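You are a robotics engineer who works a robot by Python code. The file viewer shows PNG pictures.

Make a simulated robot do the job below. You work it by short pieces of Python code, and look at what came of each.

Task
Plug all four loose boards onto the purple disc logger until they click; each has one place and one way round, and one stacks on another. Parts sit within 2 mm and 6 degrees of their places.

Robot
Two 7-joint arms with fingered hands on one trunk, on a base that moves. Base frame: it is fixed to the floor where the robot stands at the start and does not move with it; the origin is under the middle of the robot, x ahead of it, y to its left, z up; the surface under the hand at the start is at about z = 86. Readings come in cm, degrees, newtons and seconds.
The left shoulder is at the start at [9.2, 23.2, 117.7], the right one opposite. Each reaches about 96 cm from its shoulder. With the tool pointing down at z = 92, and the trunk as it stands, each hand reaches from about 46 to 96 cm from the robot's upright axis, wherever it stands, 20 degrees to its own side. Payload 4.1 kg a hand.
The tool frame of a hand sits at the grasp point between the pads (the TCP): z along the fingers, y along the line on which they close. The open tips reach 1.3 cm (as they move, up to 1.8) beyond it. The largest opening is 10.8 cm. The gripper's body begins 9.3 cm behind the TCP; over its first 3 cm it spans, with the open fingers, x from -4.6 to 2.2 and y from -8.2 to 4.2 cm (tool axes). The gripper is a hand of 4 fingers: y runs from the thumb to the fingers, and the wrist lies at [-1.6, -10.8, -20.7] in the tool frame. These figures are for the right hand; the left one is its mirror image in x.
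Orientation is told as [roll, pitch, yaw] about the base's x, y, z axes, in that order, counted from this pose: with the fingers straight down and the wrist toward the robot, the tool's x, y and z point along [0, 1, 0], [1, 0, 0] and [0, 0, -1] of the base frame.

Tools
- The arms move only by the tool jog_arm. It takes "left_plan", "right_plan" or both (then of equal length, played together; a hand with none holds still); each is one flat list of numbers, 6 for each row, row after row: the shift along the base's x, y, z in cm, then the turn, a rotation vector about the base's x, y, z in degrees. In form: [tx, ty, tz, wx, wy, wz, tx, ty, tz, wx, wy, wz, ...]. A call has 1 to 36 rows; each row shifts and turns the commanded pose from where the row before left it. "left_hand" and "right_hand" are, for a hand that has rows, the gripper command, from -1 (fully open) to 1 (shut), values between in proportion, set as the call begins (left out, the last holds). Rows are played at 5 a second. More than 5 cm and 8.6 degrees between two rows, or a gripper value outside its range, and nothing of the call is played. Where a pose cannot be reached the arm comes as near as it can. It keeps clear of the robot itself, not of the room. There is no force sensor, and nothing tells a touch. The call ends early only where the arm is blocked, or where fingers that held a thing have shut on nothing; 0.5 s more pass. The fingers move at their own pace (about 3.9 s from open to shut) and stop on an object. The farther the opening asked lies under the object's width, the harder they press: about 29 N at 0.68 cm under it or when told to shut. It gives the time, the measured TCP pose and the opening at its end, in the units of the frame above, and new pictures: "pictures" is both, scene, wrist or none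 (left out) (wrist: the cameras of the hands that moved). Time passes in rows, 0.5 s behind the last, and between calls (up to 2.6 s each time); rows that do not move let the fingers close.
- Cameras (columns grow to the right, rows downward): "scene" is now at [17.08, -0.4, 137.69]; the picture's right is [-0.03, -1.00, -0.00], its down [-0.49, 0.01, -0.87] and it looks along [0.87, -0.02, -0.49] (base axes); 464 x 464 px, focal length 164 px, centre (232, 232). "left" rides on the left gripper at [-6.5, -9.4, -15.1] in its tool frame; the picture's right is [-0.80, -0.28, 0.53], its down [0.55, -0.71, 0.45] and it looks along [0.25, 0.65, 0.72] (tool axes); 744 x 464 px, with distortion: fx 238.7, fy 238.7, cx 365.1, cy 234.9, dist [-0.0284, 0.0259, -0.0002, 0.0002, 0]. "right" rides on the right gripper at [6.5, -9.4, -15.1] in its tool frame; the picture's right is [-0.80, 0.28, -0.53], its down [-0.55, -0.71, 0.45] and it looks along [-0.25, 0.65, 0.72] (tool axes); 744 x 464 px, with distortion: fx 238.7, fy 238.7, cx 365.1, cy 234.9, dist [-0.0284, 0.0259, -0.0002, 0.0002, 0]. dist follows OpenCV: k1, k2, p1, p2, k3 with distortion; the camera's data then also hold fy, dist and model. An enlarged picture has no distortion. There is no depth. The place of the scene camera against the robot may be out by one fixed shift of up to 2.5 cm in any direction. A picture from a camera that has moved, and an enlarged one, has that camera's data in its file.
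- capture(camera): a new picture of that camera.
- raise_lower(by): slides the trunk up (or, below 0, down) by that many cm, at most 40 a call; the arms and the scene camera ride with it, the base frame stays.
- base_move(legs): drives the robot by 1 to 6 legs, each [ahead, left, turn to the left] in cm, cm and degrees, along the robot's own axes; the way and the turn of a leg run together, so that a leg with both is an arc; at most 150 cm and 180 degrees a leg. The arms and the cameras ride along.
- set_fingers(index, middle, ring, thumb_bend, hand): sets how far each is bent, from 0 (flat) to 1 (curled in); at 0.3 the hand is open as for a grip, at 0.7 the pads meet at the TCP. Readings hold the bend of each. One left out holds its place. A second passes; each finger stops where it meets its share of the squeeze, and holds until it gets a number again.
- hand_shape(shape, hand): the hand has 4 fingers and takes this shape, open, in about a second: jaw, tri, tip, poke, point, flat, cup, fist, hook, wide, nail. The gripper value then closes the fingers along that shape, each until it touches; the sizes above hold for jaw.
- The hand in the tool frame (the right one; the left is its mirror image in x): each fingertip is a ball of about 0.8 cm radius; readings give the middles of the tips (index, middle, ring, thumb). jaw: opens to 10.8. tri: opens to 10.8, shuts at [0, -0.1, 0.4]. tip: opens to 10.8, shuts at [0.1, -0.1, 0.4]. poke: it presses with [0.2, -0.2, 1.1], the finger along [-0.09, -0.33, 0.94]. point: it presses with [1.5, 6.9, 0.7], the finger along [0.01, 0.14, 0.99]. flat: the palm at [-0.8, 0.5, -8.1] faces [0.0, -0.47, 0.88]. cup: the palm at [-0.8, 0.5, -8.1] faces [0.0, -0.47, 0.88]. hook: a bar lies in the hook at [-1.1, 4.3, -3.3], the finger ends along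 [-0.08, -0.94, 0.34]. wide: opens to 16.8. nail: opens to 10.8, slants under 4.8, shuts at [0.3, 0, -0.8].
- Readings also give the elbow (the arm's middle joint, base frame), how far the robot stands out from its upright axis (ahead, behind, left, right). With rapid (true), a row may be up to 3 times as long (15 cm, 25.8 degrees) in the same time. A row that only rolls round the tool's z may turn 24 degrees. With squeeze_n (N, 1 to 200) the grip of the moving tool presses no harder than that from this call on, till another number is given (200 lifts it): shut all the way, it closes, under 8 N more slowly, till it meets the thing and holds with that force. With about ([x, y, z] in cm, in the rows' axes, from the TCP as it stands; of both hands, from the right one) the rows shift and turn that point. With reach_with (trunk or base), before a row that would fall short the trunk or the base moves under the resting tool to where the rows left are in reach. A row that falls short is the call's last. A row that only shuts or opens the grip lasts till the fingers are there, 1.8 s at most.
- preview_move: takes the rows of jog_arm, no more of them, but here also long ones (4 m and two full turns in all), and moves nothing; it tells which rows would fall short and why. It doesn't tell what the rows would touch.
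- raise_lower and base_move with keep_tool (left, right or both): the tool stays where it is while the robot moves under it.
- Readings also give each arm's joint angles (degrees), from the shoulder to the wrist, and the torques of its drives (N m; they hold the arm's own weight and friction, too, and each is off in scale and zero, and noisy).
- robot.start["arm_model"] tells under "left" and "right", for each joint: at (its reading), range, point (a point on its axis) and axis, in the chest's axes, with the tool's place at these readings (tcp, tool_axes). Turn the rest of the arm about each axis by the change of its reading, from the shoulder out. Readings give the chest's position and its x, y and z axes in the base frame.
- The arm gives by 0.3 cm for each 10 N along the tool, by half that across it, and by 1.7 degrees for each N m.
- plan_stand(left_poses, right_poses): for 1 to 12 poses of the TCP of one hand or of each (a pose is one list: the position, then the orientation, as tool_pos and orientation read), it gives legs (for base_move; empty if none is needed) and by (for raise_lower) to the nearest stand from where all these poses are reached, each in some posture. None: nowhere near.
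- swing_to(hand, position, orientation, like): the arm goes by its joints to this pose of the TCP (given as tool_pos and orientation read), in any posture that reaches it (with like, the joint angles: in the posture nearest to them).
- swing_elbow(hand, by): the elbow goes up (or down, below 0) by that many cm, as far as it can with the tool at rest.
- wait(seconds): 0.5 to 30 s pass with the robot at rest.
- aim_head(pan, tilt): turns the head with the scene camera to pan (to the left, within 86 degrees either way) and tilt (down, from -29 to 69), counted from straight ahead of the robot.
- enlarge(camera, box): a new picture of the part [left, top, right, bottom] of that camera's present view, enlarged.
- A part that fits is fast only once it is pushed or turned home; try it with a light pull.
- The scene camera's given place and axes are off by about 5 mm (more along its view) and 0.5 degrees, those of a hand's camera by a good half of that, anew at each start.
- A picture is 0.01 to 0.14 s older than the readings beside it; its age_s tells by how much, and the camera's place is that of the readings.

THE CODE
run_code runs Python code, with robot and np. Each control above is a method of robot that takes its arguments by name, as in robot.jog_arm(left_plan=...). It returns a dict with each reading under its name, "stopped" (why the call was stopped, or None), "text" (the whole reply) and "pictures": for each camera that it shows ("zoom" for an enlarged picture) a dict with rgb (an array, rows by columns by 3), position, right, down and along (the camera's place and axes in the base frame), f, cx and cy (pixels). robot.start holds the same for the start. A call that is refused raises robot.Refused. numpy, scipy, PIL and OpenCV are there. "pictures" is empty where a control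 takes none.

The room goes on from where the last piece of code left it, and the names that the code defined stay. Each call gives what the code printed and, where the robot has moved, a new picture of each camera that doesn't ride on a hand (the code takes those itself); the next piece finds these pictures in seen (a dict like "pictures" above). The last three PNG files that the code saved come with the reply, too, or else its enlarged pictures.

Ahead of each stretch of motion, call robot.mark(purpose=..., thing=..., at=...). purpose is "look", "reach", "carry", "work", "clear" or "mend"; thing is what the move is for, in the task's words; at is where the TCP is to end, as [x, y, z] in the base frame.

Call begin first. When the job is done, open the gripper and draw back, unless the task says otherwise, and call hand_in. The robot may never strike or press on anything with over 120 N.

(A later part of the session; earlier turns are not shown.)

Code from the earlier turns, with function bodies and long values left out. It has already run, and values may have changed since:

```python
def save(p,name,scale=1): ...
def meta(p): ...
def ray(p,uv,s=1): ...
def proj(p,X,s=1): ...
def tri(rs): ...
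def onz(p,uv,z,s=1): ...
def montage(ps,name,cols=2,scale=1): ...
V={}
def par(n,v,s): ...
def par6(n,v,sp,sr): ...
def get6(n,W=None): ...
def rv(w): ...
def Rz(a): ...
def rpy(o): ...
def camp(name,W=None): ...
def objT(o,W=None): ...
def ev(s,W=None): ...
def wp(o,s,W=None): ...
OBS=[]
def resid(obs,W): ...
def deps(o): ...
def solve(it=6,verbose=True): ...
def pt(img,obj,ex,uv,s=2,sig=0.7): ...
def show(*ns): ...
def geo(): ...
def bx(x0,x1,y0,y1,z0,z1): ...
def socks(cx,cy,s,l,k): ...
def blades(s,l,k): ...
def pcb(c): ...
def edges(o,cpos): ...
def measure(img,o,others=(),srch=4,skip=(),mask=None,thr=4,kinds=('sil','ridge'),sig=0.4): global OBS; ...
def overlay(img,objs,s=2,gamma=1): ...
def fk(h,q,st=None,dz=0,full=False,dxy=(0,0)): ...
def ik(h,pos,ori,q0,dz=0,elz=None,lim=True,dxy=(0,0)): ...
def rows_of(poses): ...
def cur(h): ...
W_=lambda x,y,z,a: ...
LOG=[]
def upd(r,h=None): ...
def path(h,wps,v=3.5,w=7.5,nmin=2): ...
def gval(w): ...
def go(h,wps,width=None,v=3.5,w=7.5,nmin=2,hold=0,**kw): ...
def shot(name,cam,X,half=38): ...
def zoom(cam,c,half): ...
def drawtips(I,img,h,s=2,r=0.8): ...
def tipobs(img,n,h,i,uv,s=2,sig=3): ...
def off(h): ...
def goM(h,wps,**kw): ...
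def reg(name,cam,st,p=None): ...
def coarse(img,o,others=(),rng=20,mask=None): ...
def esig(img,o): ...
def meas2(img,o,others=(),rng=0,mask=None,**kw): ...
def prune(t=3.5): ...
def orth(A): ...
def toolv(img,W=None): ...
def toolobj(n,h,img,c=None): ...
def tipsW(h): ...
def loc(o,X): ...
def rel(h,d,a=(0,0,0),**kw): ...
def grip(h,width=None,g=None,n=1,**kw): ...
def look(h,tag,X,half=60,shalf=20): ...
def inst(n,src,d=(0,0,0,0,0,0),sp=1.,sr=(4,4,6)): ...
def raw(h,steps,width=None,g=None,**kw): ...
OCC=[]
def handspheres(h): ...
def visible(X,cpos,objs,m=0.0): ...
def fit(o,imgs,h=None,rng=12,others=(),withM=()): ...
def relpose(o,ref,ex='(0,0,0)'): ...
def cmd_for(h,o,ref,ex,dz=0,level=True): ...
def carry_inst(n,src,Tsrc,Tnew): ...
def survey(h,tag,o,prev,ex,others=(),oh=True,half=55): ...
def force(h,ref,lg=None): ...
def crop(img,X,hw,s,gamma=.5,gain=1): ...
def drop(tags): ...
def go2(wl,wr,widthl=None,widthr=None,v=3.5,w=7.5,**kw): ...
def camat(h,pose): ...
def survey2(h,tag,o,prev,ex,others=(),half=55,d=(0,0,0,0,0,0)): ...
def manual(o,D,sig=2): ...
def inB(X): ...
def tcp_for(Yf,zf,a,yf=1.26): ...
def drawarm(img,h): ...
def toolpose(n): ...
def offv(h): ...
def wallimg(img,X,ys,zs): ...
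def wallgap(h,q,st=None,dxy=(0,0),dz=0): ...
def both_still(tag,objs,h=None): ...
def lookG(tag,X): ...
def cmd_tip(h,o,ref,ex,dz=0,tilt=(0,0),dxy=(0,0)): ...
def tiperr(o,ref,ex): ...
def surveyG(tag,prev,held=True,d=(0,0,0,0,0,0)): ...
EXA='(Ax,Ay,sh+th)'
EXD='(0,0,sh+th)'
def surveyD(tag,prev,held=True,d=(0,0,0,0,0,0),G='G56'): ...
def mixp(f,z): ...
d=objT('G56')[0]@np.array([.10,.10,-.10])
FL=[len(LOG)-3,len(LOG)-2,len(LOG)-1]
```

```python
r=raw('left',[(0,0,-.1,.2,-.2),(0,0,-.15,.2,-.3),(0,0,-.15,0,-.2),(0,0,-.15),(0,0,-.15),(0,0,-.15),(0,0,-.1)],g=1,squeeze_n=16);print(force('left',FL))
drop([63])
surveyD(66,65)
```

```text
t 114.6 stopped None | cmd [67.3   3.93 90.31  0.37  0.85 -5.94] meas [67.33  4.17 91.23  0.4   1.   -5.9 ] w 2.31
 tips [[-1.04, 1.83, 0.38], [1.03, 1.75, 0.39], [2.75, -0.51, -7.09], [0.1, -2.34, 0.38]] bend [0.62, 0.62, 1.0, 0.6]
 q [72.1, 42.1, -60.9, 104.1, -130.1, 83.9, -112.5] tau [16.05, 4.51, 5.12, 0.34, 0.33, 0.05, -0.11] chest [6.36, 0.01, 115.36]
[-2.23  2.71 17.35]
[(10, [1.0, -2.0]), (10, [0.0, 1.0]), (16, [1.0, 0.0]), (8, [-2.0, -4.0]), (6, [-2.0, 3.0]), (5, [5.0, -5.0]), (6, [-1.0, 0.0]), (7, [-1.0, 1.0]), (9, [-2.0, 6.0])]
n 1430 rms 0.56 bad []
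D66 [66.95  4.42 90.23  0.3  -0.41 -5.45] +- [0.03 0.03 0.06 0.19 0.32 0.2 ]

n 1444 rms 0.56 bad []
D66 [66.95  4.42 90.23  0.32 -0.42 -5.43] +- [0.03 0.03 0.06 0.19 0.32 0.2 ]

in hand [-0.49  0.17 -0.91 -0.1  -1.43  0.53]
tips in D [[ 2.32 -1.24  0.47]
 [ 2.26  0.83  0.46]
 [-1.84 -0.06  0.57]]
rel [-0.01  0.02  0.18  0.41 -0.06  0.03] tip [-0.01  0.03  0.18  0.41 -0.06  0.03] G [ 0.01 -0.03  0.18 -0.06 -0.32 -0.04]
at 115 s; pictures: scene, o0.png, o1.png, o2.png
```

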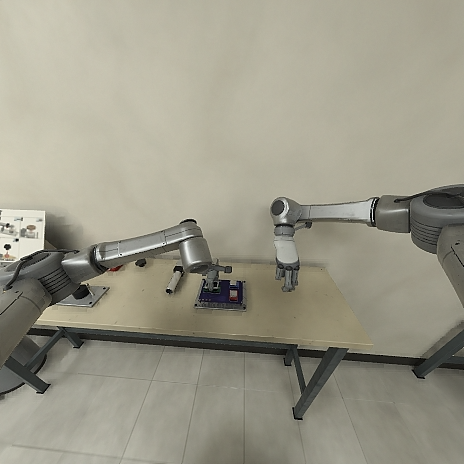

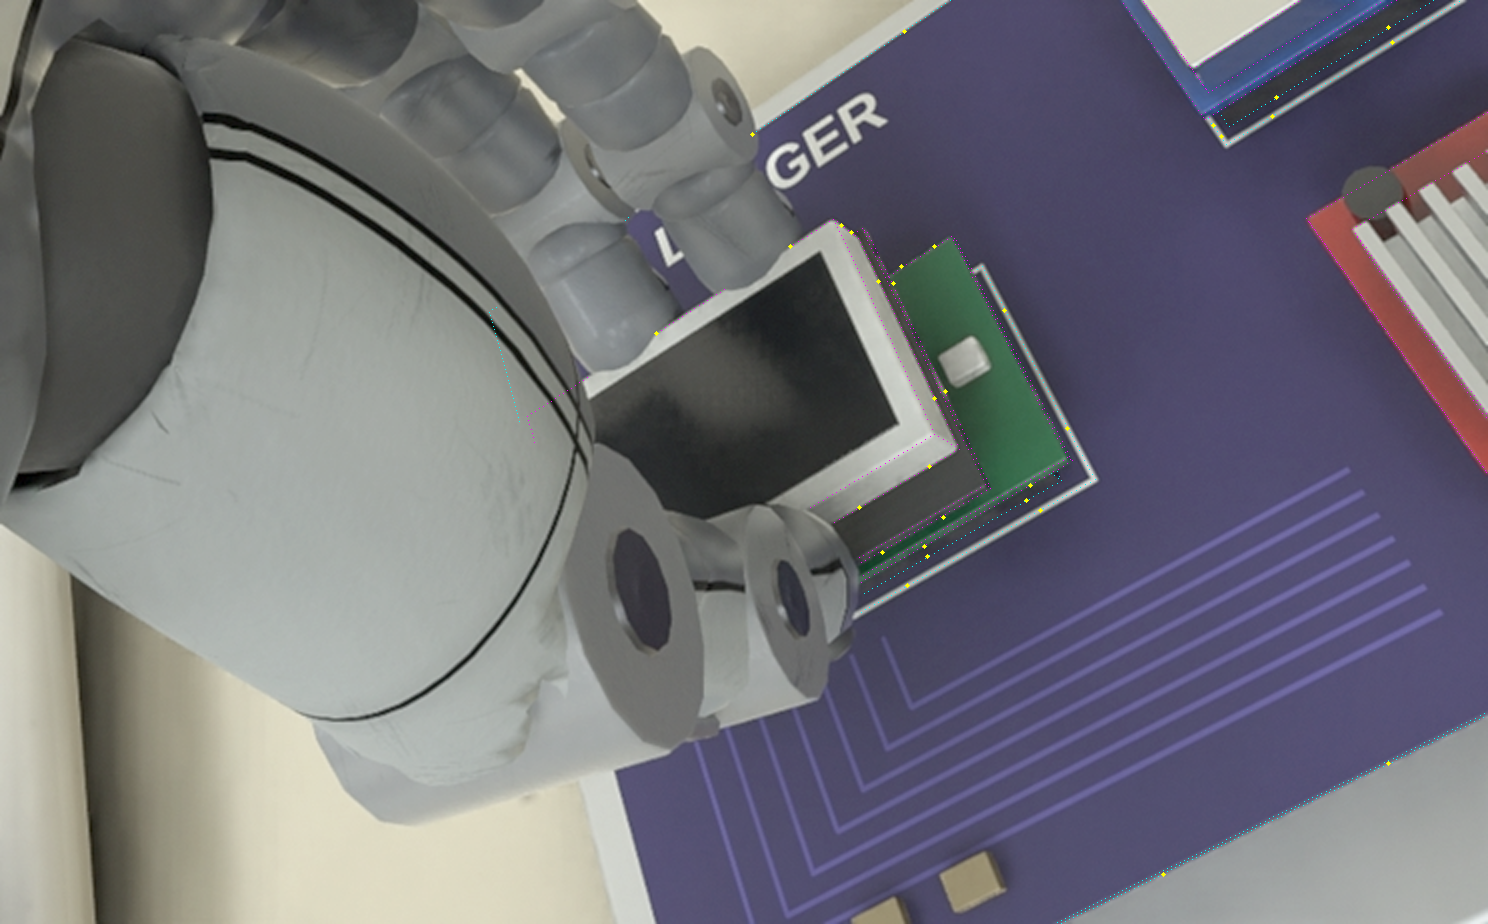

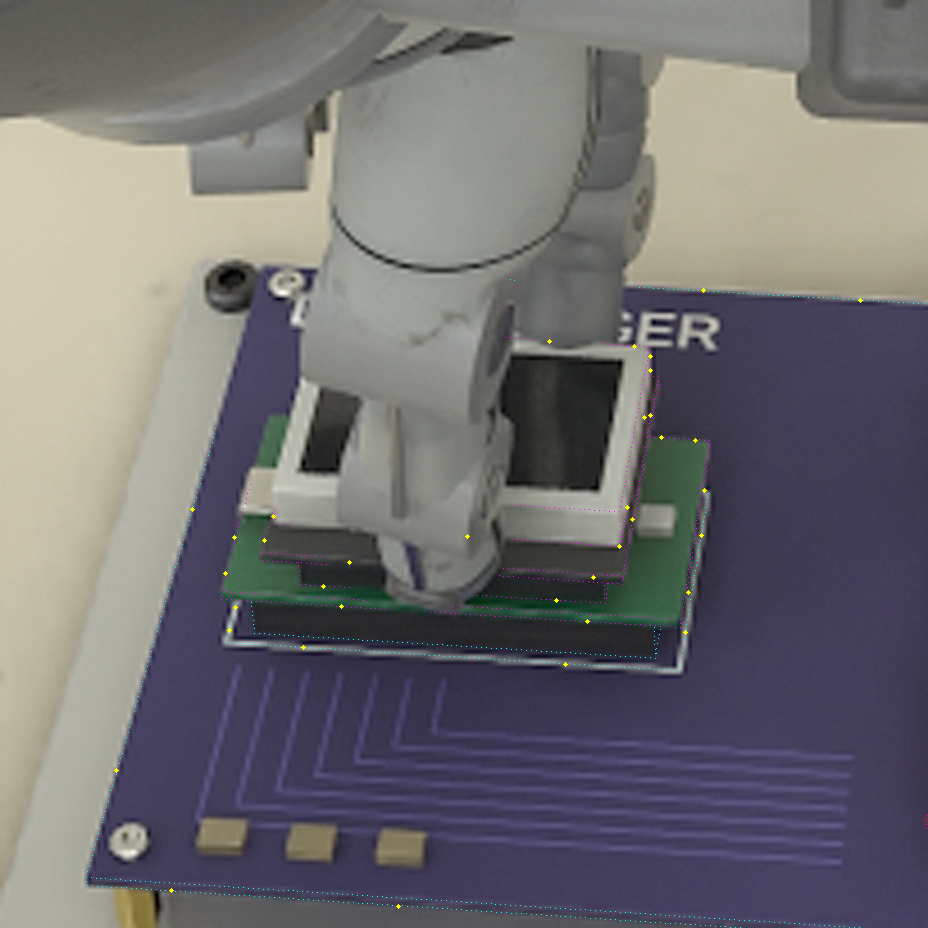

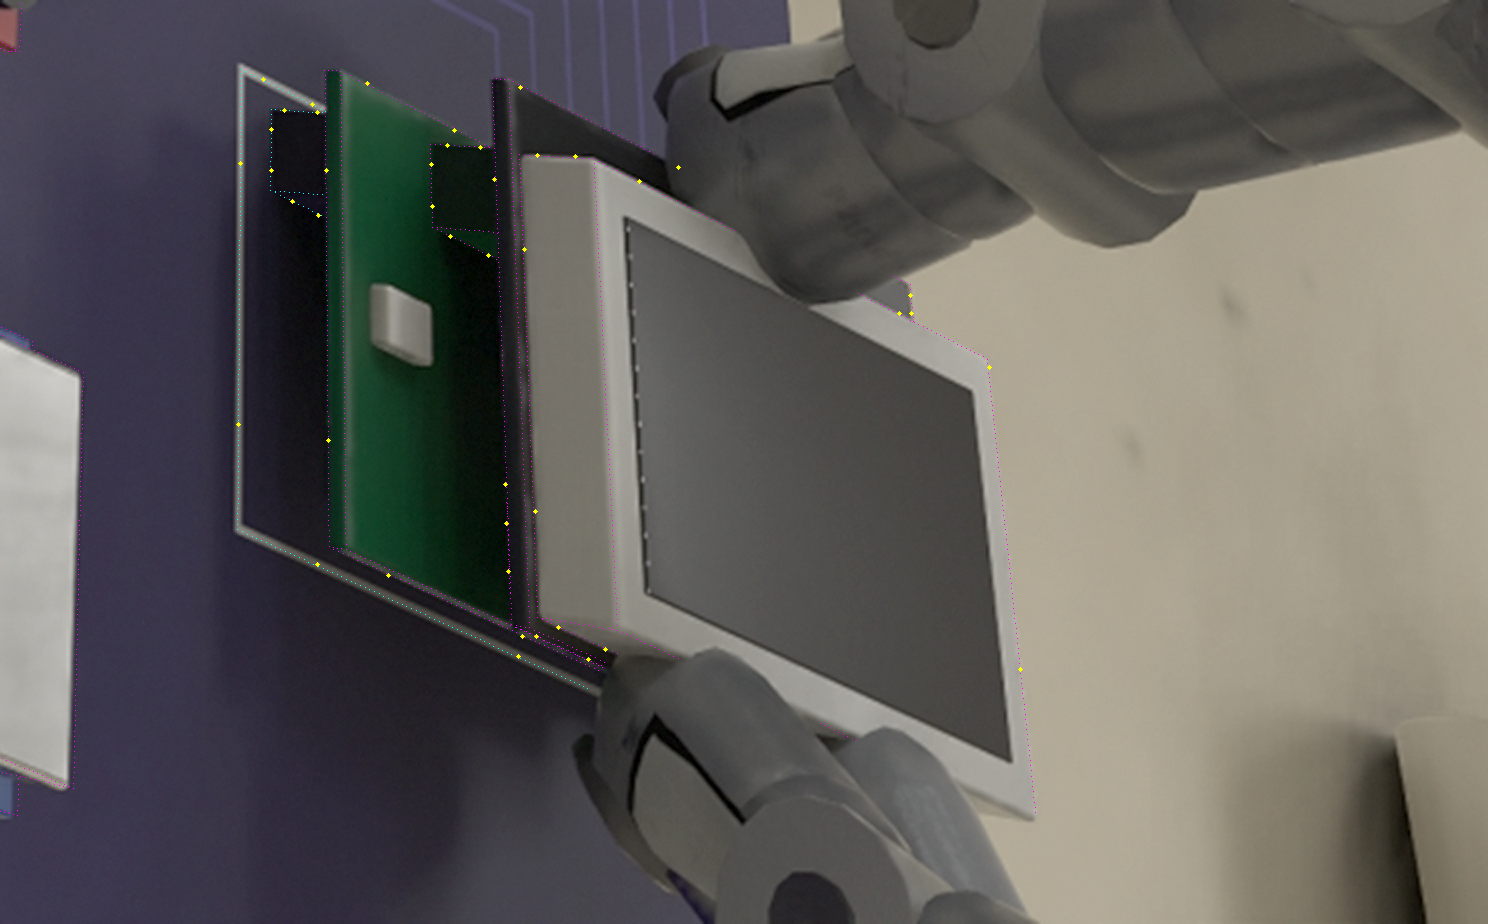

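```python
for i,l in enumerate(LOG):
    o=[]
    for h in ('left','right'):
        c=l['cmd'][h];m=l[h+'_tool_pos'];o.append(f"{h[0]} cmd {c[0]:.1f},{c[1]:.1f},{c[2]:.2f} over {m[2]-c[2]:.2f} w {l[h+'_width']} tau0 {l[h+'_joint torques'][0]}")
    print(i,l['t'],' | '.join(o))
for L_,ex in (('E','(Cx,Cy,sh+th)'),('U','(Bx,By,sh+th)')):
    for k in range(1,46):
        if f'{L_}{k}.0' in V and k>8: print(L_,k,relpose(f'{L_}{k}','M',ex))
```

```text
0,90.46 over 0.29 w 2.42 tau0 22.9 | r cmd 50.7,-27.1,113.57 over 0.05 w 10.81 tau0 17.35
12 23.6 l cmd 63.9,-3.9,90.41 over 0.33 w 2.4 tau0 22.46 | r cmd 50.7,-27.1,113.57 over 0.05 w 10.81 tau0 18.02
13 24.7 l cmd 63.9,-3.9,90.16 over 0.43 w 2.4 tau0 21.39 | r cmd 50.7,-27.1,113.57 over 0.05 w 10.81 tau0 17.83
14 26.0 l cmd 63.9,-3.9,89.26 over 1.11 w 2.38 tau0 16.17 | r cmd 50.7,-27.1,113.57 over 0.09 w 10.81 tau0 17.69
15 27.1 l cmd 63.9,-3.9,88.66 over 1.67 w 2.42 tau0 10.22 | r cmd 50.7,-27.1,113.57 over 0.19 w 10.81 tau0 17.91
16 28.6 l cmd 63.9,-3.9,90.51 over -0.01 w 2.31 tau0 27.64 | r cmd 50.7,-27.1,113.57 over 0.09 w 10.81 tau0 17.33
17 29.5 l cmd 63.9,-3.9,90.29 over 0.22 w 2.28 tau0 25.21 | r cmd 50.7,-27.1,113.57 over 0.08 w 10.81 tau0 17.27
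18 30.8 l cmd 63.9,-3.9,91.69 over 0.23 w 2.28 tau0 25.0 | r cmd 50.7,-27.1,113.57 over 0.06 w 10.81 tau0 18.15
19 32.3 l cmd 63.9,-4.0,90.19 over 0.39 w 2.35 tau0 22.31 | r cmd 50.7,-27.1,113.57 over 0.10 w 10.81 tau0 17.7
20 33.0 l cmd 63.9,-3.9,89.99 over 0.61 w 2.34 tau0 21.53 | r cmd 50.7,-27.1,113.57 over 0.10 w 10.81 tau0 17.92
21 33.7 l cmd 63.9,-3.9,89.79 over 0.59 w 2.34 tau0 20.47 | r cmd 50.7,-27.1,113.57 over 0.12 w 10.81 tau0 17.45
22 35.0 l cmd 63.9,-3.9,88.24 over 2.04 w 2.4 tau0 7.18 | r cmd 50.7,-27.1,113.57 over 0.16 w 10.81 tau0 17.92
23 36.5 l cmd 63.9,-3.9,90.21 over 0.15 w 2.28 tau0 23.81 | r cmd 50.7,-27.1,113.57 over 0.01 w 10.81 tau0 18.03
24 38.0 l cmd 63.9,-3.9,90.36 over 0.16 w 3.7 tau0 24.71 | r cmd 50.7,-27.1,113.57 over -0.01 w 10.81 tau0 17.86
25 38.9 l cmd 63.9,-3.9,90.36 over 0.13 w 3.7 tau0 24.44 | r cmd 50.7,-27.1,113.57 over -0.01 w 10.53 tau0 17.77
26 42.1 l cmd 59.0,23.0,101.00 over 0.07 w 4.53 tau0 20.35 | r cmd 67.0,-17.8,91.00 over 0.15 w 4.6 tau0 24.45
27 43.4 l cmd 59.0,23.0,101.00 over 0.08 w 4.53 tau0 19.32 | r cmd 67.2,-18.1,87.17 over 0.32 w 4.6 tau0 23.74
28 44.0 l cmd 59.0,23.0,101.00 over 0.08 w 4.53 tau0 19.63 | r cmd 67.2,-18.0,86.95 over 0.41 w 4.63 tau0 22.44
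29 45.9 l cmd 59.0,23.0,101.00 over 0.08 w 4.53 tau0 19.59 | r cmd 67.2,-18.0,86.95 over 0.43 w 3.12 tau0 22.98
30 47.0 l cmd 59.0,23.0,101.00 over 0.08 w 4.53 tau0 19.48 | r cmd 67.2,-18.0,87.75 over 0.13 w 2.97 tau0 24.34
31 50.7 l cmd 59.0,23.0,101.00 over 0.05 w 4.53 tau0 19.14 | r cmd 69.1,-4.8,91.39 over 0.07 w 2.99 tau0 29.45
32 52.7 l cmd 59.0,23.0,101.00 over 0.07 w 4.53 tau0 18.92 | r cmd 69.0,-4.8,90.35 over 0.03 w 2.99 tau0 28.88
33 54.0 l cmd 59.0,23.0,101.00 over 0.08 w 4.53 tau0 19.72 | r cmd 69.0,-4.6,90.03 over 0.24 w 2.95 tau0 28.27
34 56.3 l cmd 59.0,23.0,101.00 over 0.04 w 4.53 tau0 20.23 | r cmd 69.0,-4.2,92.23 over -0.02 w 3.87 tau0 30.08
35 58.0 l cmd 59.0,23.0,101.00 over 0.07 w 4.53 tau0 19.31 | r cmd 68.8,-4.4,91.93 over 0.08 w 1.45 tau0 29.04
36 59.9 l cmd 59.0,23.0,101.00 over 0.07 w 4.53 tau0 19.43 | r cmd 68.7,-4.9,91.08 over 0.11 w 1.08 tau0 29.3
37 61.0 l cmd 59.0,23.0,101.00 over 0.06 w 4.53 tau0 19.56 | r cmd 68.7,-4.9,90.43 over 0.50 w 0.82 tau0 25.53
38 61.9 l cmd 59.0,23.0,101.00 over 0.12 w 4.53 tau0 18.83 | r cmd 68.7,-4.9,89.73 over 0.95 w 0.82 tau0 19.09
39 62.8 l cmd 59.0,23.0,101.00 over 0.11 w 4.53 tau0 19.74 | r cmd 68.7,-5.1,89.33 over 1.11 w 0.98 tau0 15.6
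40 64.7 l cmd 59.0,23.0,101.00 over 0.10 w 4.53 tau0 19.41 | r cmd 68.4,-9.0,95.00 over -0.05 w 1.43 tau0 29.08
41 66.3 l cmd 59.0,23.0,101.00 over 0.10 w 4.53 tau0 18.99 | r cmd 63.8,-3.8,91.87 over 0.04 w 0.01 tau0 27.97
42 67.4 l cmd 59.0,23.0,101.00 over 0.10 w 4.53 tau0 19.08 | r cmd 63.7,-4.0,91.32 over 0.25 w 0.01 tau0 26.2
43 68.5 l cmd 59.0,23.0,101.00 over 0.16 w 4.53 tau0 19.07 | r cmd 63.7,-4.0,90.27 over 1.21 w 0.01 tau0 15.01
44 69.4 l cmd 59.0,23.0,101.00 over 0.16 w 4.53 tau0 19.71 | r cmd 63.7,-3.8,90.27 over 1.29 w 0.01 tau0 15.3
45 73.5 l cmd 59.0,23.0,101.00 over -0.01 w 4.53 tau0 19.54 | r cmd 64.6,-37.0,95.00 over 0.34 w 4.02 tau0 21.1
46 75.0 l cmd 65.3,23.0,101.00 over -0.05 w 4.53 tau0 20.45 | r cmd 70.9,-37.0,95.00 over 0.09 w 4.02 tau0 21.42
47 76.5 l cmd 65.3,23.0,101.00 over 0.20 w 4.53 tau0 19.59 | r cmd 70.9,-37.0,87.57 over 0.24 w 4.02 tau0 21.78
48 78.2 l cmd 65.3,23.0,101.00 over 0.20 w 4.53 tau0 19.43 | r cmd 70.9,-37.0,87.57 over 0.22 w 2.63 tau0 21.35
49 79.5 l cmd 65.3,23.0,101.00 over 0.20 w 4.53 tau0 19.18 | r cmd 70.9,-37.0,89.87 over 0.31 w 2.49 tau0 20.82
50 86.4 l cmd 65.3,23.0,101.00 over 0.04 w 4.53 tau0 19.42 | r cmd 62.5,3.8,93.80 over 0.32 w 2.49 tau0 28.29
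51 88.5 l cmd 65.3,23.0,101.00 over 0.04 w 4.53 tau0 19.21 | r cmd 66.9,4.2,91.40 over 0.21 w 2.49 tau0 29.8
52 89.8 l cmd 65.3,23.0,101.00 over 0.05 w 4.53 tau0 18.95 | r cmd 67.1,4.3,90.58 over 0.30 w 2.49 tau0 29.81
53 90.7 l cmd 65.3,23.0,101.00 over 0.04 w 4.53 tau0 19.46 | r cmd 67.0,4.2,90.48 over 0.37 w 2.45 tau0 29.15
54 92.2 l cmd 65.3,23.0,101.00 over 0.04 w 4.53 tau0 19.27 | r cmd 67.0,4.2,89.78 over 0.63 w 2.45 tau0 24.15
55 93.9 l cmd 65.3,23.0,101.00 over 0.09 w 4.53 tau0 19.04 | r cmd 67.0,4.2,88.98 over 0.98 w 2.52 tau0 20.83
56 95.2 l cmd 65.3,23.0,101.00 over 0.12 w 4.53 tau0 19.21 | r cmd 67.0,4.2,88.48 over 1.43 w 2.51 tau0 16.27
57 96.3 l cmd 65.3,23.0,101.00 over 0.10 w 4.53 tau0 20.56 | r cmd 67.0,4.2,89.38 over 0.59 w 2.52 tau0 24.02
58 98.1 l cmd 65.3,23.0,101.00 over 0.03 w 4.53 tau0 18.98 | r cmd 66.3,3.8,92.78 over 0.52 w 4.37 tau0 28.86
59 101.9 l cmd 79.3,1.9,89.84 over 0.04 w 4.53 tau0 26.71 | r cmd 61.8,-21.0,98.00 over 0.15 w 4.37 tau0 26.23
60 103.3 l cmd 79.2,1.3,87.78 over -0.01 w 4.53 tau0 27.71 | r cmd 61.8,-21.0,98.00 over 0.02 w 4.37 tau0 26.14
61 103.8 l cmd 79.2,1.5,87.97 over 0.00 w 4.53 tau0 26.87 | r cmd 61.8,-21.0,98.00 over 0.01 w 4.37 tau0 26.8
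62 105.9 l cmd 79.2,1.5,87.97 over 0.02 w 2.41 tau0 26.68 | r cmd 61.8,-21.0,98.00 over 0.02 w 4.37 tau0 26.28
63 107.0 l cmd 79.1,1.5,88.67 over 0.00 w 2.47 tau0 27.87 | r cmd 61.8,-21.0,98.00 over 0.02 w 4.37 tau0 26.29
64 110.2 l cmd 67.1,3.9,92.74 over -0.04 w 2.47 tau0 24.48 | r cmd 61.8,-21.0,98.00 over 0.03 w 4.37 tau0 26.36
65 111.4 l cmd 67.2,3.8,92.06 over 0.03 w 2.47 tau0 23.1 | r cmd 61.8,-21.0,98.00 over 0.03 w 4.37 tau0 26.28
66 111.9 l cmd 67.3,3.9,91.96 over 0.14 w 2.47 tau0 23.8 | r cmd 61.8,-21.0,98.00 over 0.03 w 4.37 tau0 26.26
67 113.1 l cmd 67.3,3.9,91.26 over 0.37 w 2.52 tau0 20.68 | r cmd 61.8,-21.0,98.00 over 0.03 w 4.37 tau0 25.97
68 114.6 l cmd 67.3,3.9,90.31 over 0.92 w 2.31 tau0 16.05 | r cmd 61.8,-21.0,98.00 over 0.28 w 4.37 tau0 25.9
E 9 [ 0.12 -0.13  1.85  0.01 -0.03 -0.5 ]
E 10 [-0.21  0.1   0.86  0.19  0.01  0.28]
E 11 [-0.17 -0.15  0.69  0.11  0.33  0.61]
E 12 [-0.1  -0.14  0.69  0.9   0.57  0.25]
E 13 [-0.16 -0.04  0.52  0.77  0.51  0.21]
E 14 [-0.06 -0.06  0.3   0.13  0.04 -0.02]
E 15 [-0.08 -0.06  0.31  1.21  0.29  0.26]
E 16 [-0.18 -0.16  0.5   1.08  0.48  0.19]
E 17 [-0.07 -0.17  0.39  3.15  1.27 -0.26]
E 18 [-0.02 -0.02  1.81  3.31  1.45 -0.19]
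E 19 [-0.   -0.19  0.48  3.43  1.71 -0.1 ]
E 20 [-0.09 -0.2   0.52  3.87  1.77 -0.16]
E 21 [-0.02 -0.16  0.29  3.75  1.52 -0.1 ]
E 22 [-0.15 -0.05  0.18  2.07  0.05 -0.04]
E 23 [-0.18  0.02  0.28  0.31  0.47 -0.34]
E 24 [-0.01 -0.01  0.26  0.41  1.07 -0.24]
E 25 [ 0.01  0.01  0.22  0.09  0.88 -0.49]
E 39 [-0.03 -0.04  0.25  0.05  0.89 -0.42]
E 40 [-0.02 -0.03  0.26  0.54  0.97 -0.2 ]
E 41 [-0.02 -0.03  0.26  0.2   0.93 -0.29]
E 42 [-0.01 -0.04  0.21  1.68  0.55 -0.11]
E 43 [-0.02 -0.02  0.19  0.92  0.35  0.06]
E 44 [-0.    0.03  0.18  0.28 -0.27 -0.13]
U 28 [ -0.49 -13.88  -2.04   0.01  -0.    96.67]
U 29 [ -0.59 -13.81  -1.46  -0.07   1.84  94.59]
U 30 [ 0.04 -0.04  1.95  0.09  0.08  0.04]
U 31 [-0.03 -0.24  0.86  0.05 -0.38 -0.14]
U 32 [ 0.03 -0.16  0.76 -0.17 -0.36  0.59]
U 33 [-0.07  0.28  0.56 -9.12 -2.42 -0.56]
U 34 [ -0.03   0.27   0.68 -19.35   1.07   0.69]
U 35 [-0.02 -0.03  0.73  0.15  0.02  0.42]
U 36 [-0.02 -0.08  0.5   1.34  0.39  0.62]
U 37 [ 0.03  0.06  0.24 -1.41  0.08  0.56]
U 38 [-0.02  0.04  0.22 -1.01  0.21  0.75]
U 39 [-0.03 -0.02  0.23  0.09  0.09  0.57]
U 44 [-0.02  0.02  0.18  0.01 -0.39  0.24]
at 115 s; pictures: none, as the robot has not moved
```

```python
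r=raw('left',[(0,0,-.15),(0,0,-.15),(0,0,-.15),(0,0,-.1)]);print(force('left',FL))
drop([64])
surveyD(67,66,held=False)
import shutil
rp=relpose('D67','G56',EXD)
if abs(rp[2]-.17)<.04 and np.abs(rp[3:]).max()<2:
    r=raw('left',[(0,0,.35),(0,0,.45),(0,0,.4),(0,0,.25),(0,0,.12)],g=1,squeeze_n=8);print(force('left',FL))
    drop([65])
    surveyD(68,67,held=False)
```

```text
t 115.9 stopped None | cmd [67.3   3.93 89.76  0.37  0.85 -5.94] meas [67.37  4.15 91.09  0.3   0.9  -5.9 ] w 2.41
 tips [[-0.93, 1.79, 0.41], [0.89, 1.8, 0.35], [2.75, -0.51, -7.09], [0.1, -2.34, 0.38]] bend [0.63, 0.63, 1.0, 0.6]
 q [72.0, 42.1, -61.0, 103.9, -130.2, 83.6, -112.5] tau [10.97, 4.33, 0.66, -0.86, 0.61, 0.75, -0.25] chest [6.37, -0.0, 115.36]
[-2.85  1.78 27.77]
[(8, [-3.0, -2.0]), (10, [0.0, 1.0]), (16, [2.0, 0.0]), (7, [-5.0, -4.0]), (6, [-2.0, 2.0]), (6, [5.0, -4.0]), (6, [2.0, 1.0]), (4, [-1.0, -12.0]), (9, [-5.0, -1.0])]
n 1421 rms 0.56 bad []
D67 [66.95  4.4  90.16 -0.07 -0.76 -5.39] +- [0.03 0.03 0.06 0.19 0.32 0.19]

n 1434 rms 0.56 bad []
D67 [66.94  4.4  90.16 -0.05 -0.75 -5.39] +- [0.03 0.03 0.06 0.19 0.32 0.19]

in hand [-0.5   0.16 -0.85 -0.35 -1.74  0.62]
tips in D [[ 2.29 -1.12  0.36]
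 [ 2.32  0.7   0.43]
 [-1.82 -0.04  0.52]]
rel [-0.02  0.    0.12  0.11 -0.34  0.08] tip [-0.01  0.01  0.12  0.11 -0.34  0.08] G [ 0.01 -0.03  0.17 -0.09 -0.41 -0.07]
at 116 s; pictures: scene, o0.png, o1.png, o2.png
```

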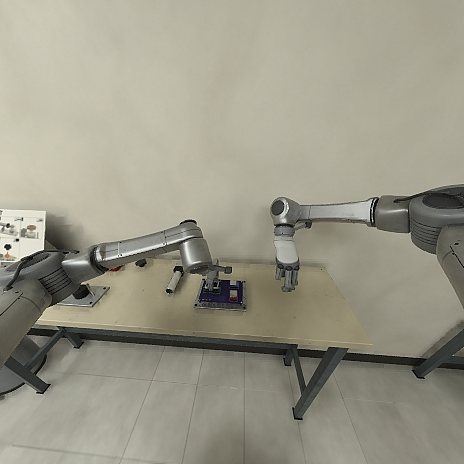

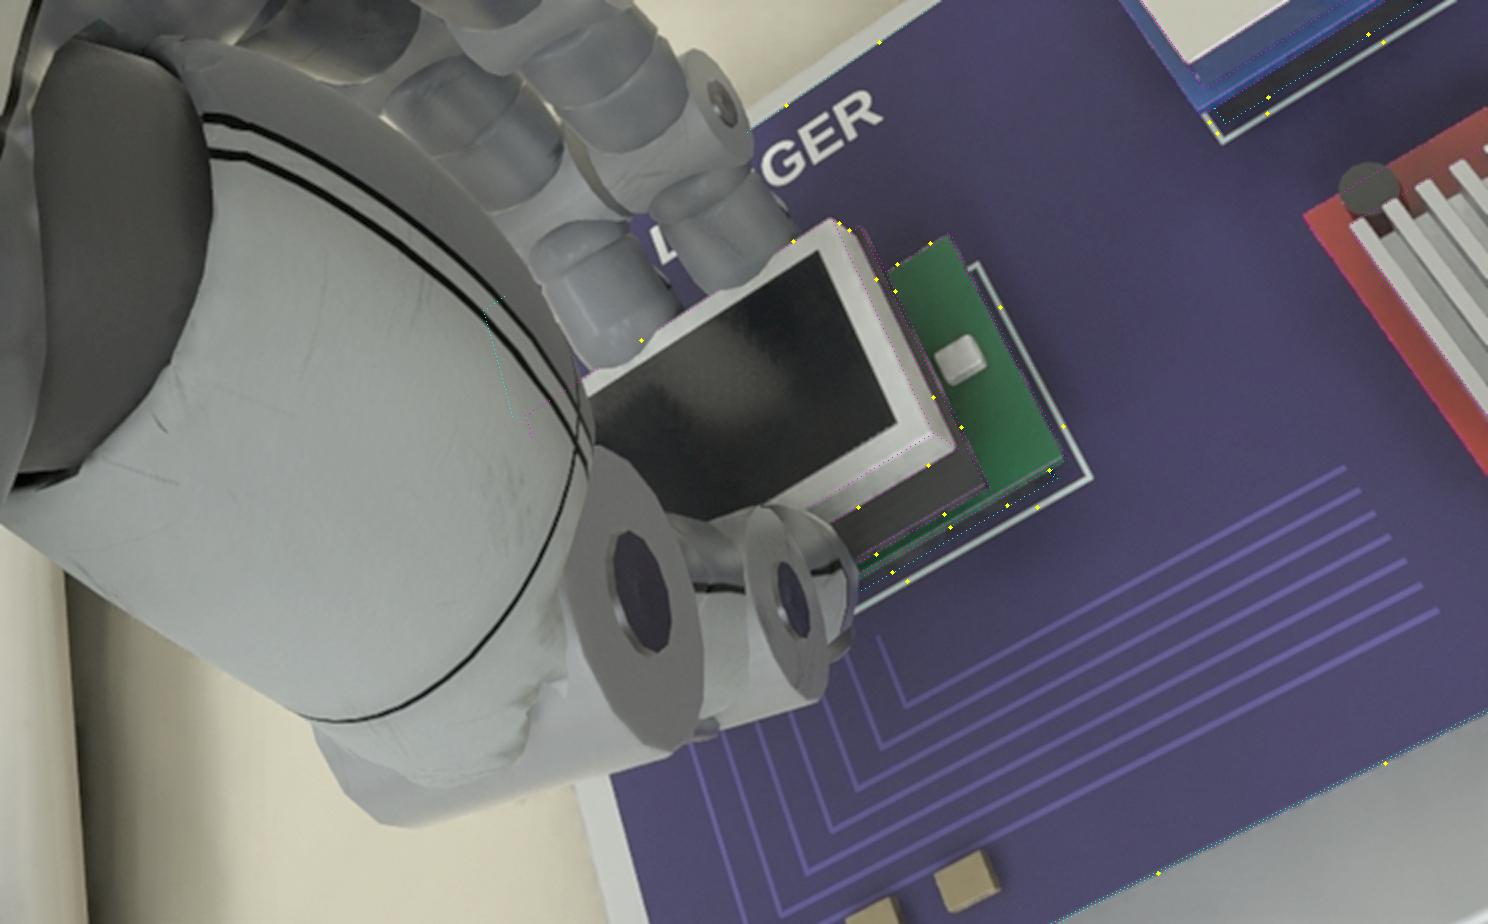

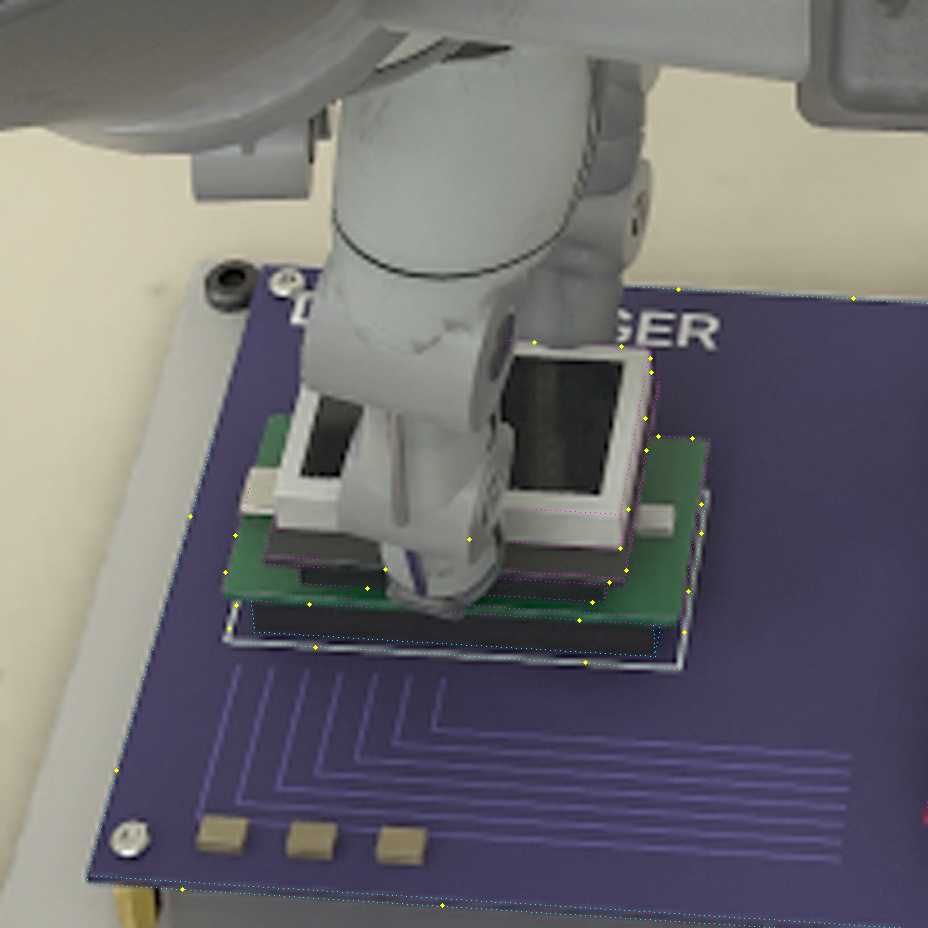

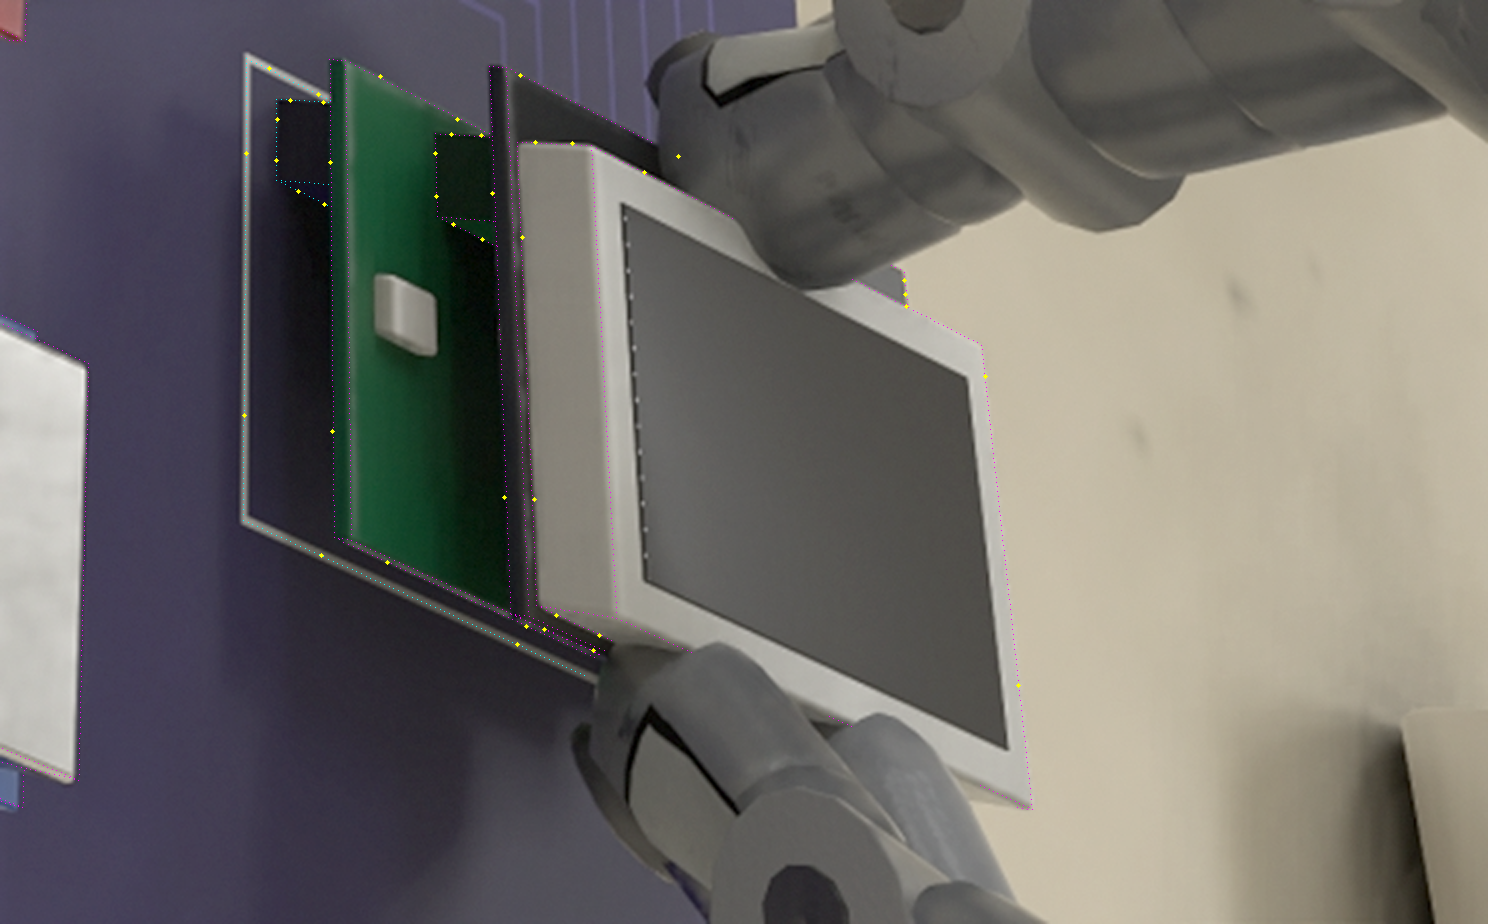

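```python
def split(tag):
    ims=[f'{c}{tag}' for c in 'LSR'];inst(f'G{tag}','G56',sp=.3,sr=2)
    OBS[:]=[b for b in OBS if not (b['obj']=='G56' and b['img'] in ims)]
    OCC[:]=handspheres('left')
    for rep in range(2):
        for im in ims: meas2(im,f'G{tag}',['M','E44','U44',f'D{tag}'],rng=0,srch=3,thr=3)
        solve(verbose=False)
    print('>> G',relpose(f'G{tag}','M',EXA),'D on G',relpose(f'D{tag}',f'G{tag}',EXD),'D on M',relpose(f'D{tag}','M','(Ax,Ay,0)'))
split(67)
r=raw('left',[(0,0,.35),(0,0,.45),(0,0,.4),(0,0,.25),(0,0,.1)],g=1,squeeze_n=8);print(force('left',FL))
drop([65])
surveyD(68,67,held=False);split(68)
```

```text
>> G [ 0.01 -0.04  0.16 -0.2  -0.75 -0.18] D on G [-0.02  0.01  0.13  0.19 -0.01  0.19] D on M [-0.02 -0.02  2.02 -0.01 -0.75  0.01]
t 117.4 stopped None | cmd [67.3   3.93 91.31  0.37  0.85 -5.94] meas [67.37  4.08 91.31  0.4   1.2  -5.9 ] w 2.37
 tips [[-0.93, 1.9, 0.42], [0.89, 1.8, 0.35], [2.75, -0.51, -7.09], [0.1, -2.34, 0.38]] bend [0.62, 0.62, 1.0, 0.6]
 q [72.5, 42.2, -61.0, 104.4, -129.7, 84.1, -112.2] tau [24.24, 7.68, 12.18, 1.27, -0.38, -0.54, -0.02] chest [6.8, 0.01, 115.39]
[-1.85  1.13 -0.2 ]
[(8, [-1.0, 2.0]), (10, [0.0, 1.0]), (16, [1.0, -2.0]), (6, [2.0, 3.0]), (6, [-2.0, 2.0]), (6, [0.0, -8.0]), (6, [-1.0, -1.0]), (6, [0.0, -1.0]), (9, [3.0, 1.0])]
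n 1413 rms 0.56 bad []
D68 [66.95  4.39 90.22  0.07 -0.22 -5.35] +- [0.03 0.03 0.05 0.19 0.32 0.19]

n 1426 rms 0.56 bad []
D68 [66.95  4.39 90.22  0.07 -0.22 -5.34] +- [0.03 0.03 0.05 0.19 0.32 0.19]

in hand [-0.51  0.16 -1.03 -0.37 -1.4   0.61]
tips in D [[ 2.41 -1.12  0.55]
 [ 2.33  0.7   0.63]
 [-1.81 -0.05  0.7 ]]
rel [-0.01 -0.    0.18  0.17  0.08  0.13] tip [-0.02 -0.    0.18  0.17  0.08  0.13] G [ 0.01 -0.03  0.18 -0.08 -0.28 -0.08]
>> G [ 0.   -0.03  0.2   0.34 -0.32  0.06] D on G [-0.01  0.01  0.16 -0.25  0.11 -0.02] D on M [-0.01 -0.03  2.09  0.08 -0.21  0.04]
at 117 s; pictures: scene, o0.png, o1.png, o2.png
```

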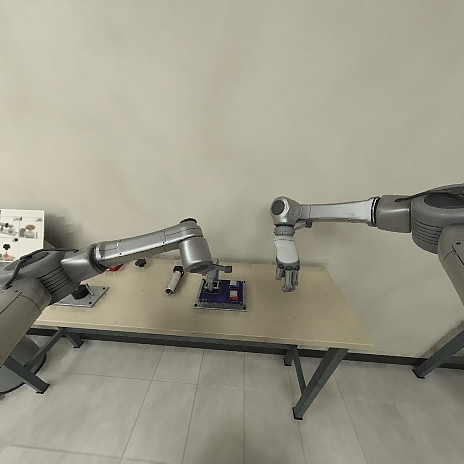

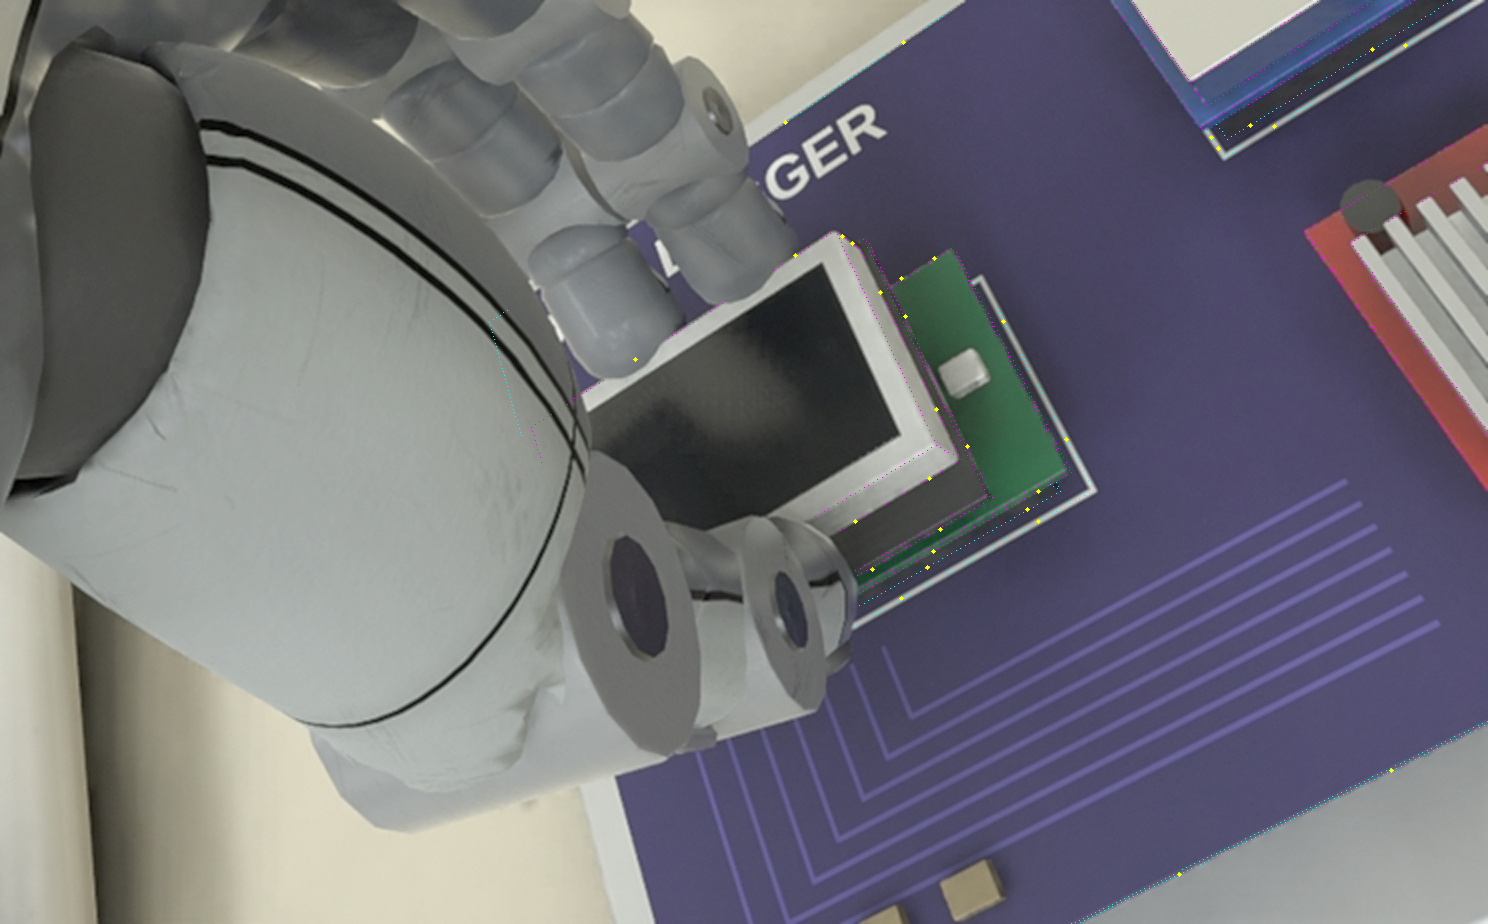

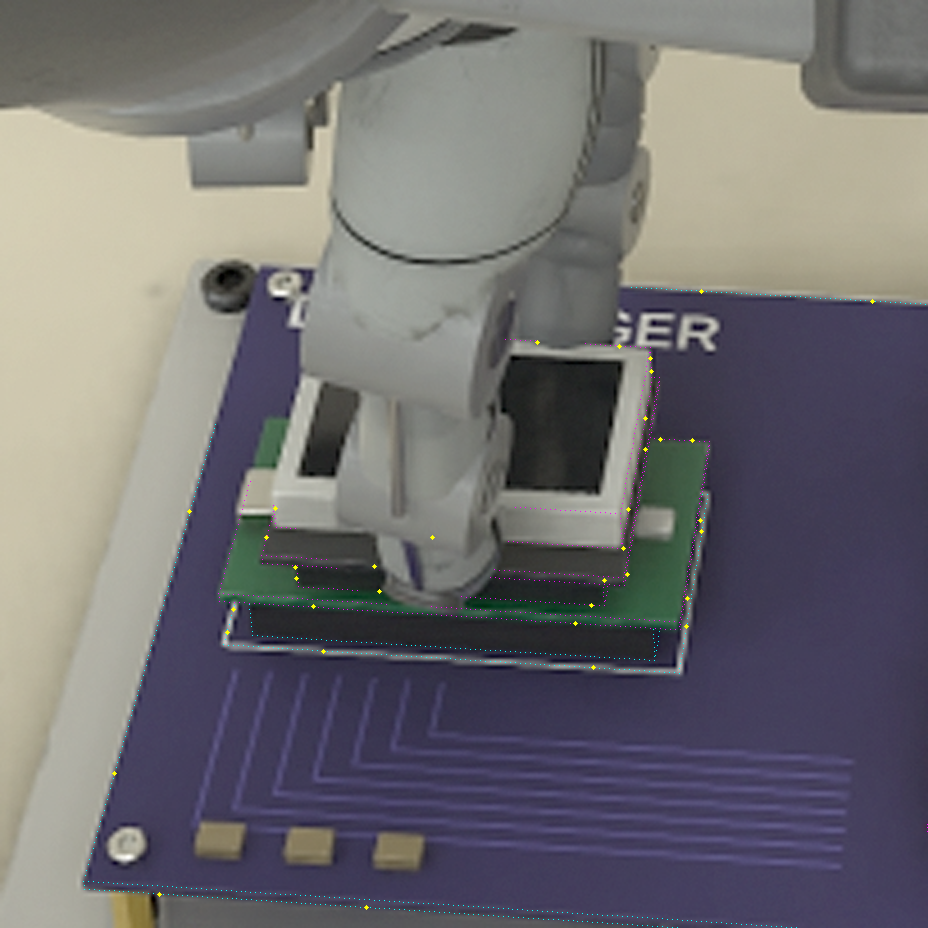

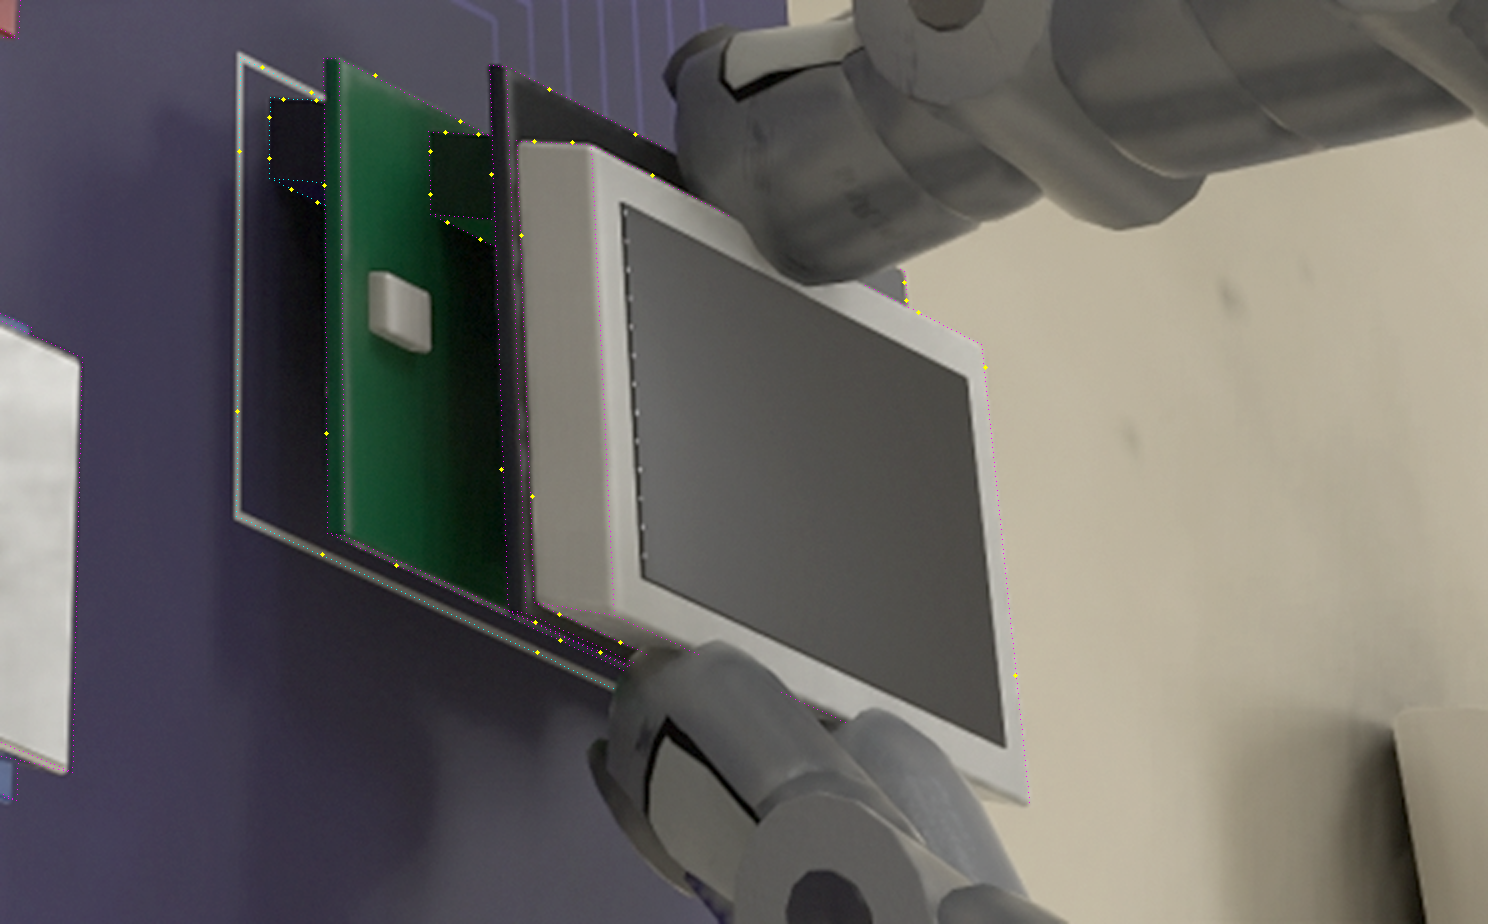

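```python
r=raw('left',[(0,0,.08),(0,0,.07)]);print(force('left',FL))
drop([66,67])
surveyD(69,68,held=False);split(69)
```

```text
t 118.1 stopped None | cmd [67.3   3.93 91.46  0.37  0.85 -5.94] meas [67.28  4.17 91.39  0.4   1.1  -5.9 ] w 2.3
 tips [[-0.93, 1.91, 0.53], [0.88, 1.94, 0.41], [2.75, -0.51, -7.09], [0.1, -2.34, 0.38]] bend [0.61, 0.62, 1.0, 0.6]
 q [72.5, 42.4, -60.9, 104.7, -129.6, 84.1, -112.1] tau [25.56, 8.99, 12.91, 0.96, -0.15, 0.01, -0.17] chest [6.84, -0.01, 115.39]
[-0.29 -1.68 -3.52]
[(10, [1.0, 2.0]), (10, [0.0, 1.0]), (16, [2.0, -2.0]), (6, [-3.0, 5.0]), (6, [-2.0, 2.0]), (6, [1.0, -8.0]), (6, [0.0, 1.0]), (6, [-3.0, -1.0]), (9, [0.0, 0.0])]
n 1322 rms 0.55 bad []
D69 [66.94  4.41 90.22  0.01 -0.69 -5.44] +- [0.03 0.03 0.06 0.19 0.33 0.19]

n 1337 rms 0.55 bad []
D69 [66.94  4.41 90.22  0.02 -0.7  -5.42] +- [0.03 0.03 0.06 0.19 0.33 0.19]

in hand [-0.44  0.14 -1.08 -0.33 -1.8   0.56]
tips in D [[ 2.36 -1.09  0.47]
 [ 2.41  0.71  0.6 ]
 [-1.88 -0.02  0.76]]
rel [-0.02 -0.01  0.19  0.13 -0.31  0.03] tip [-0.01 -0.    0.19  0.13 -0.31  0.03] G [ 0.   -0.02  0.17 -0.05 -0.38 -0.06]
>> G [ 0.01 -0.03  0.19  0.03 -0.34 -0.02] D on G [-0.02  0.01  0.18  0.04 -0.35 -0.02] D on M [-0.02 -0.02  2.1   0.08 -0.69 -0.04]
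at 118 s; pictures: scene, o0.png, o1.png, o2.png
```

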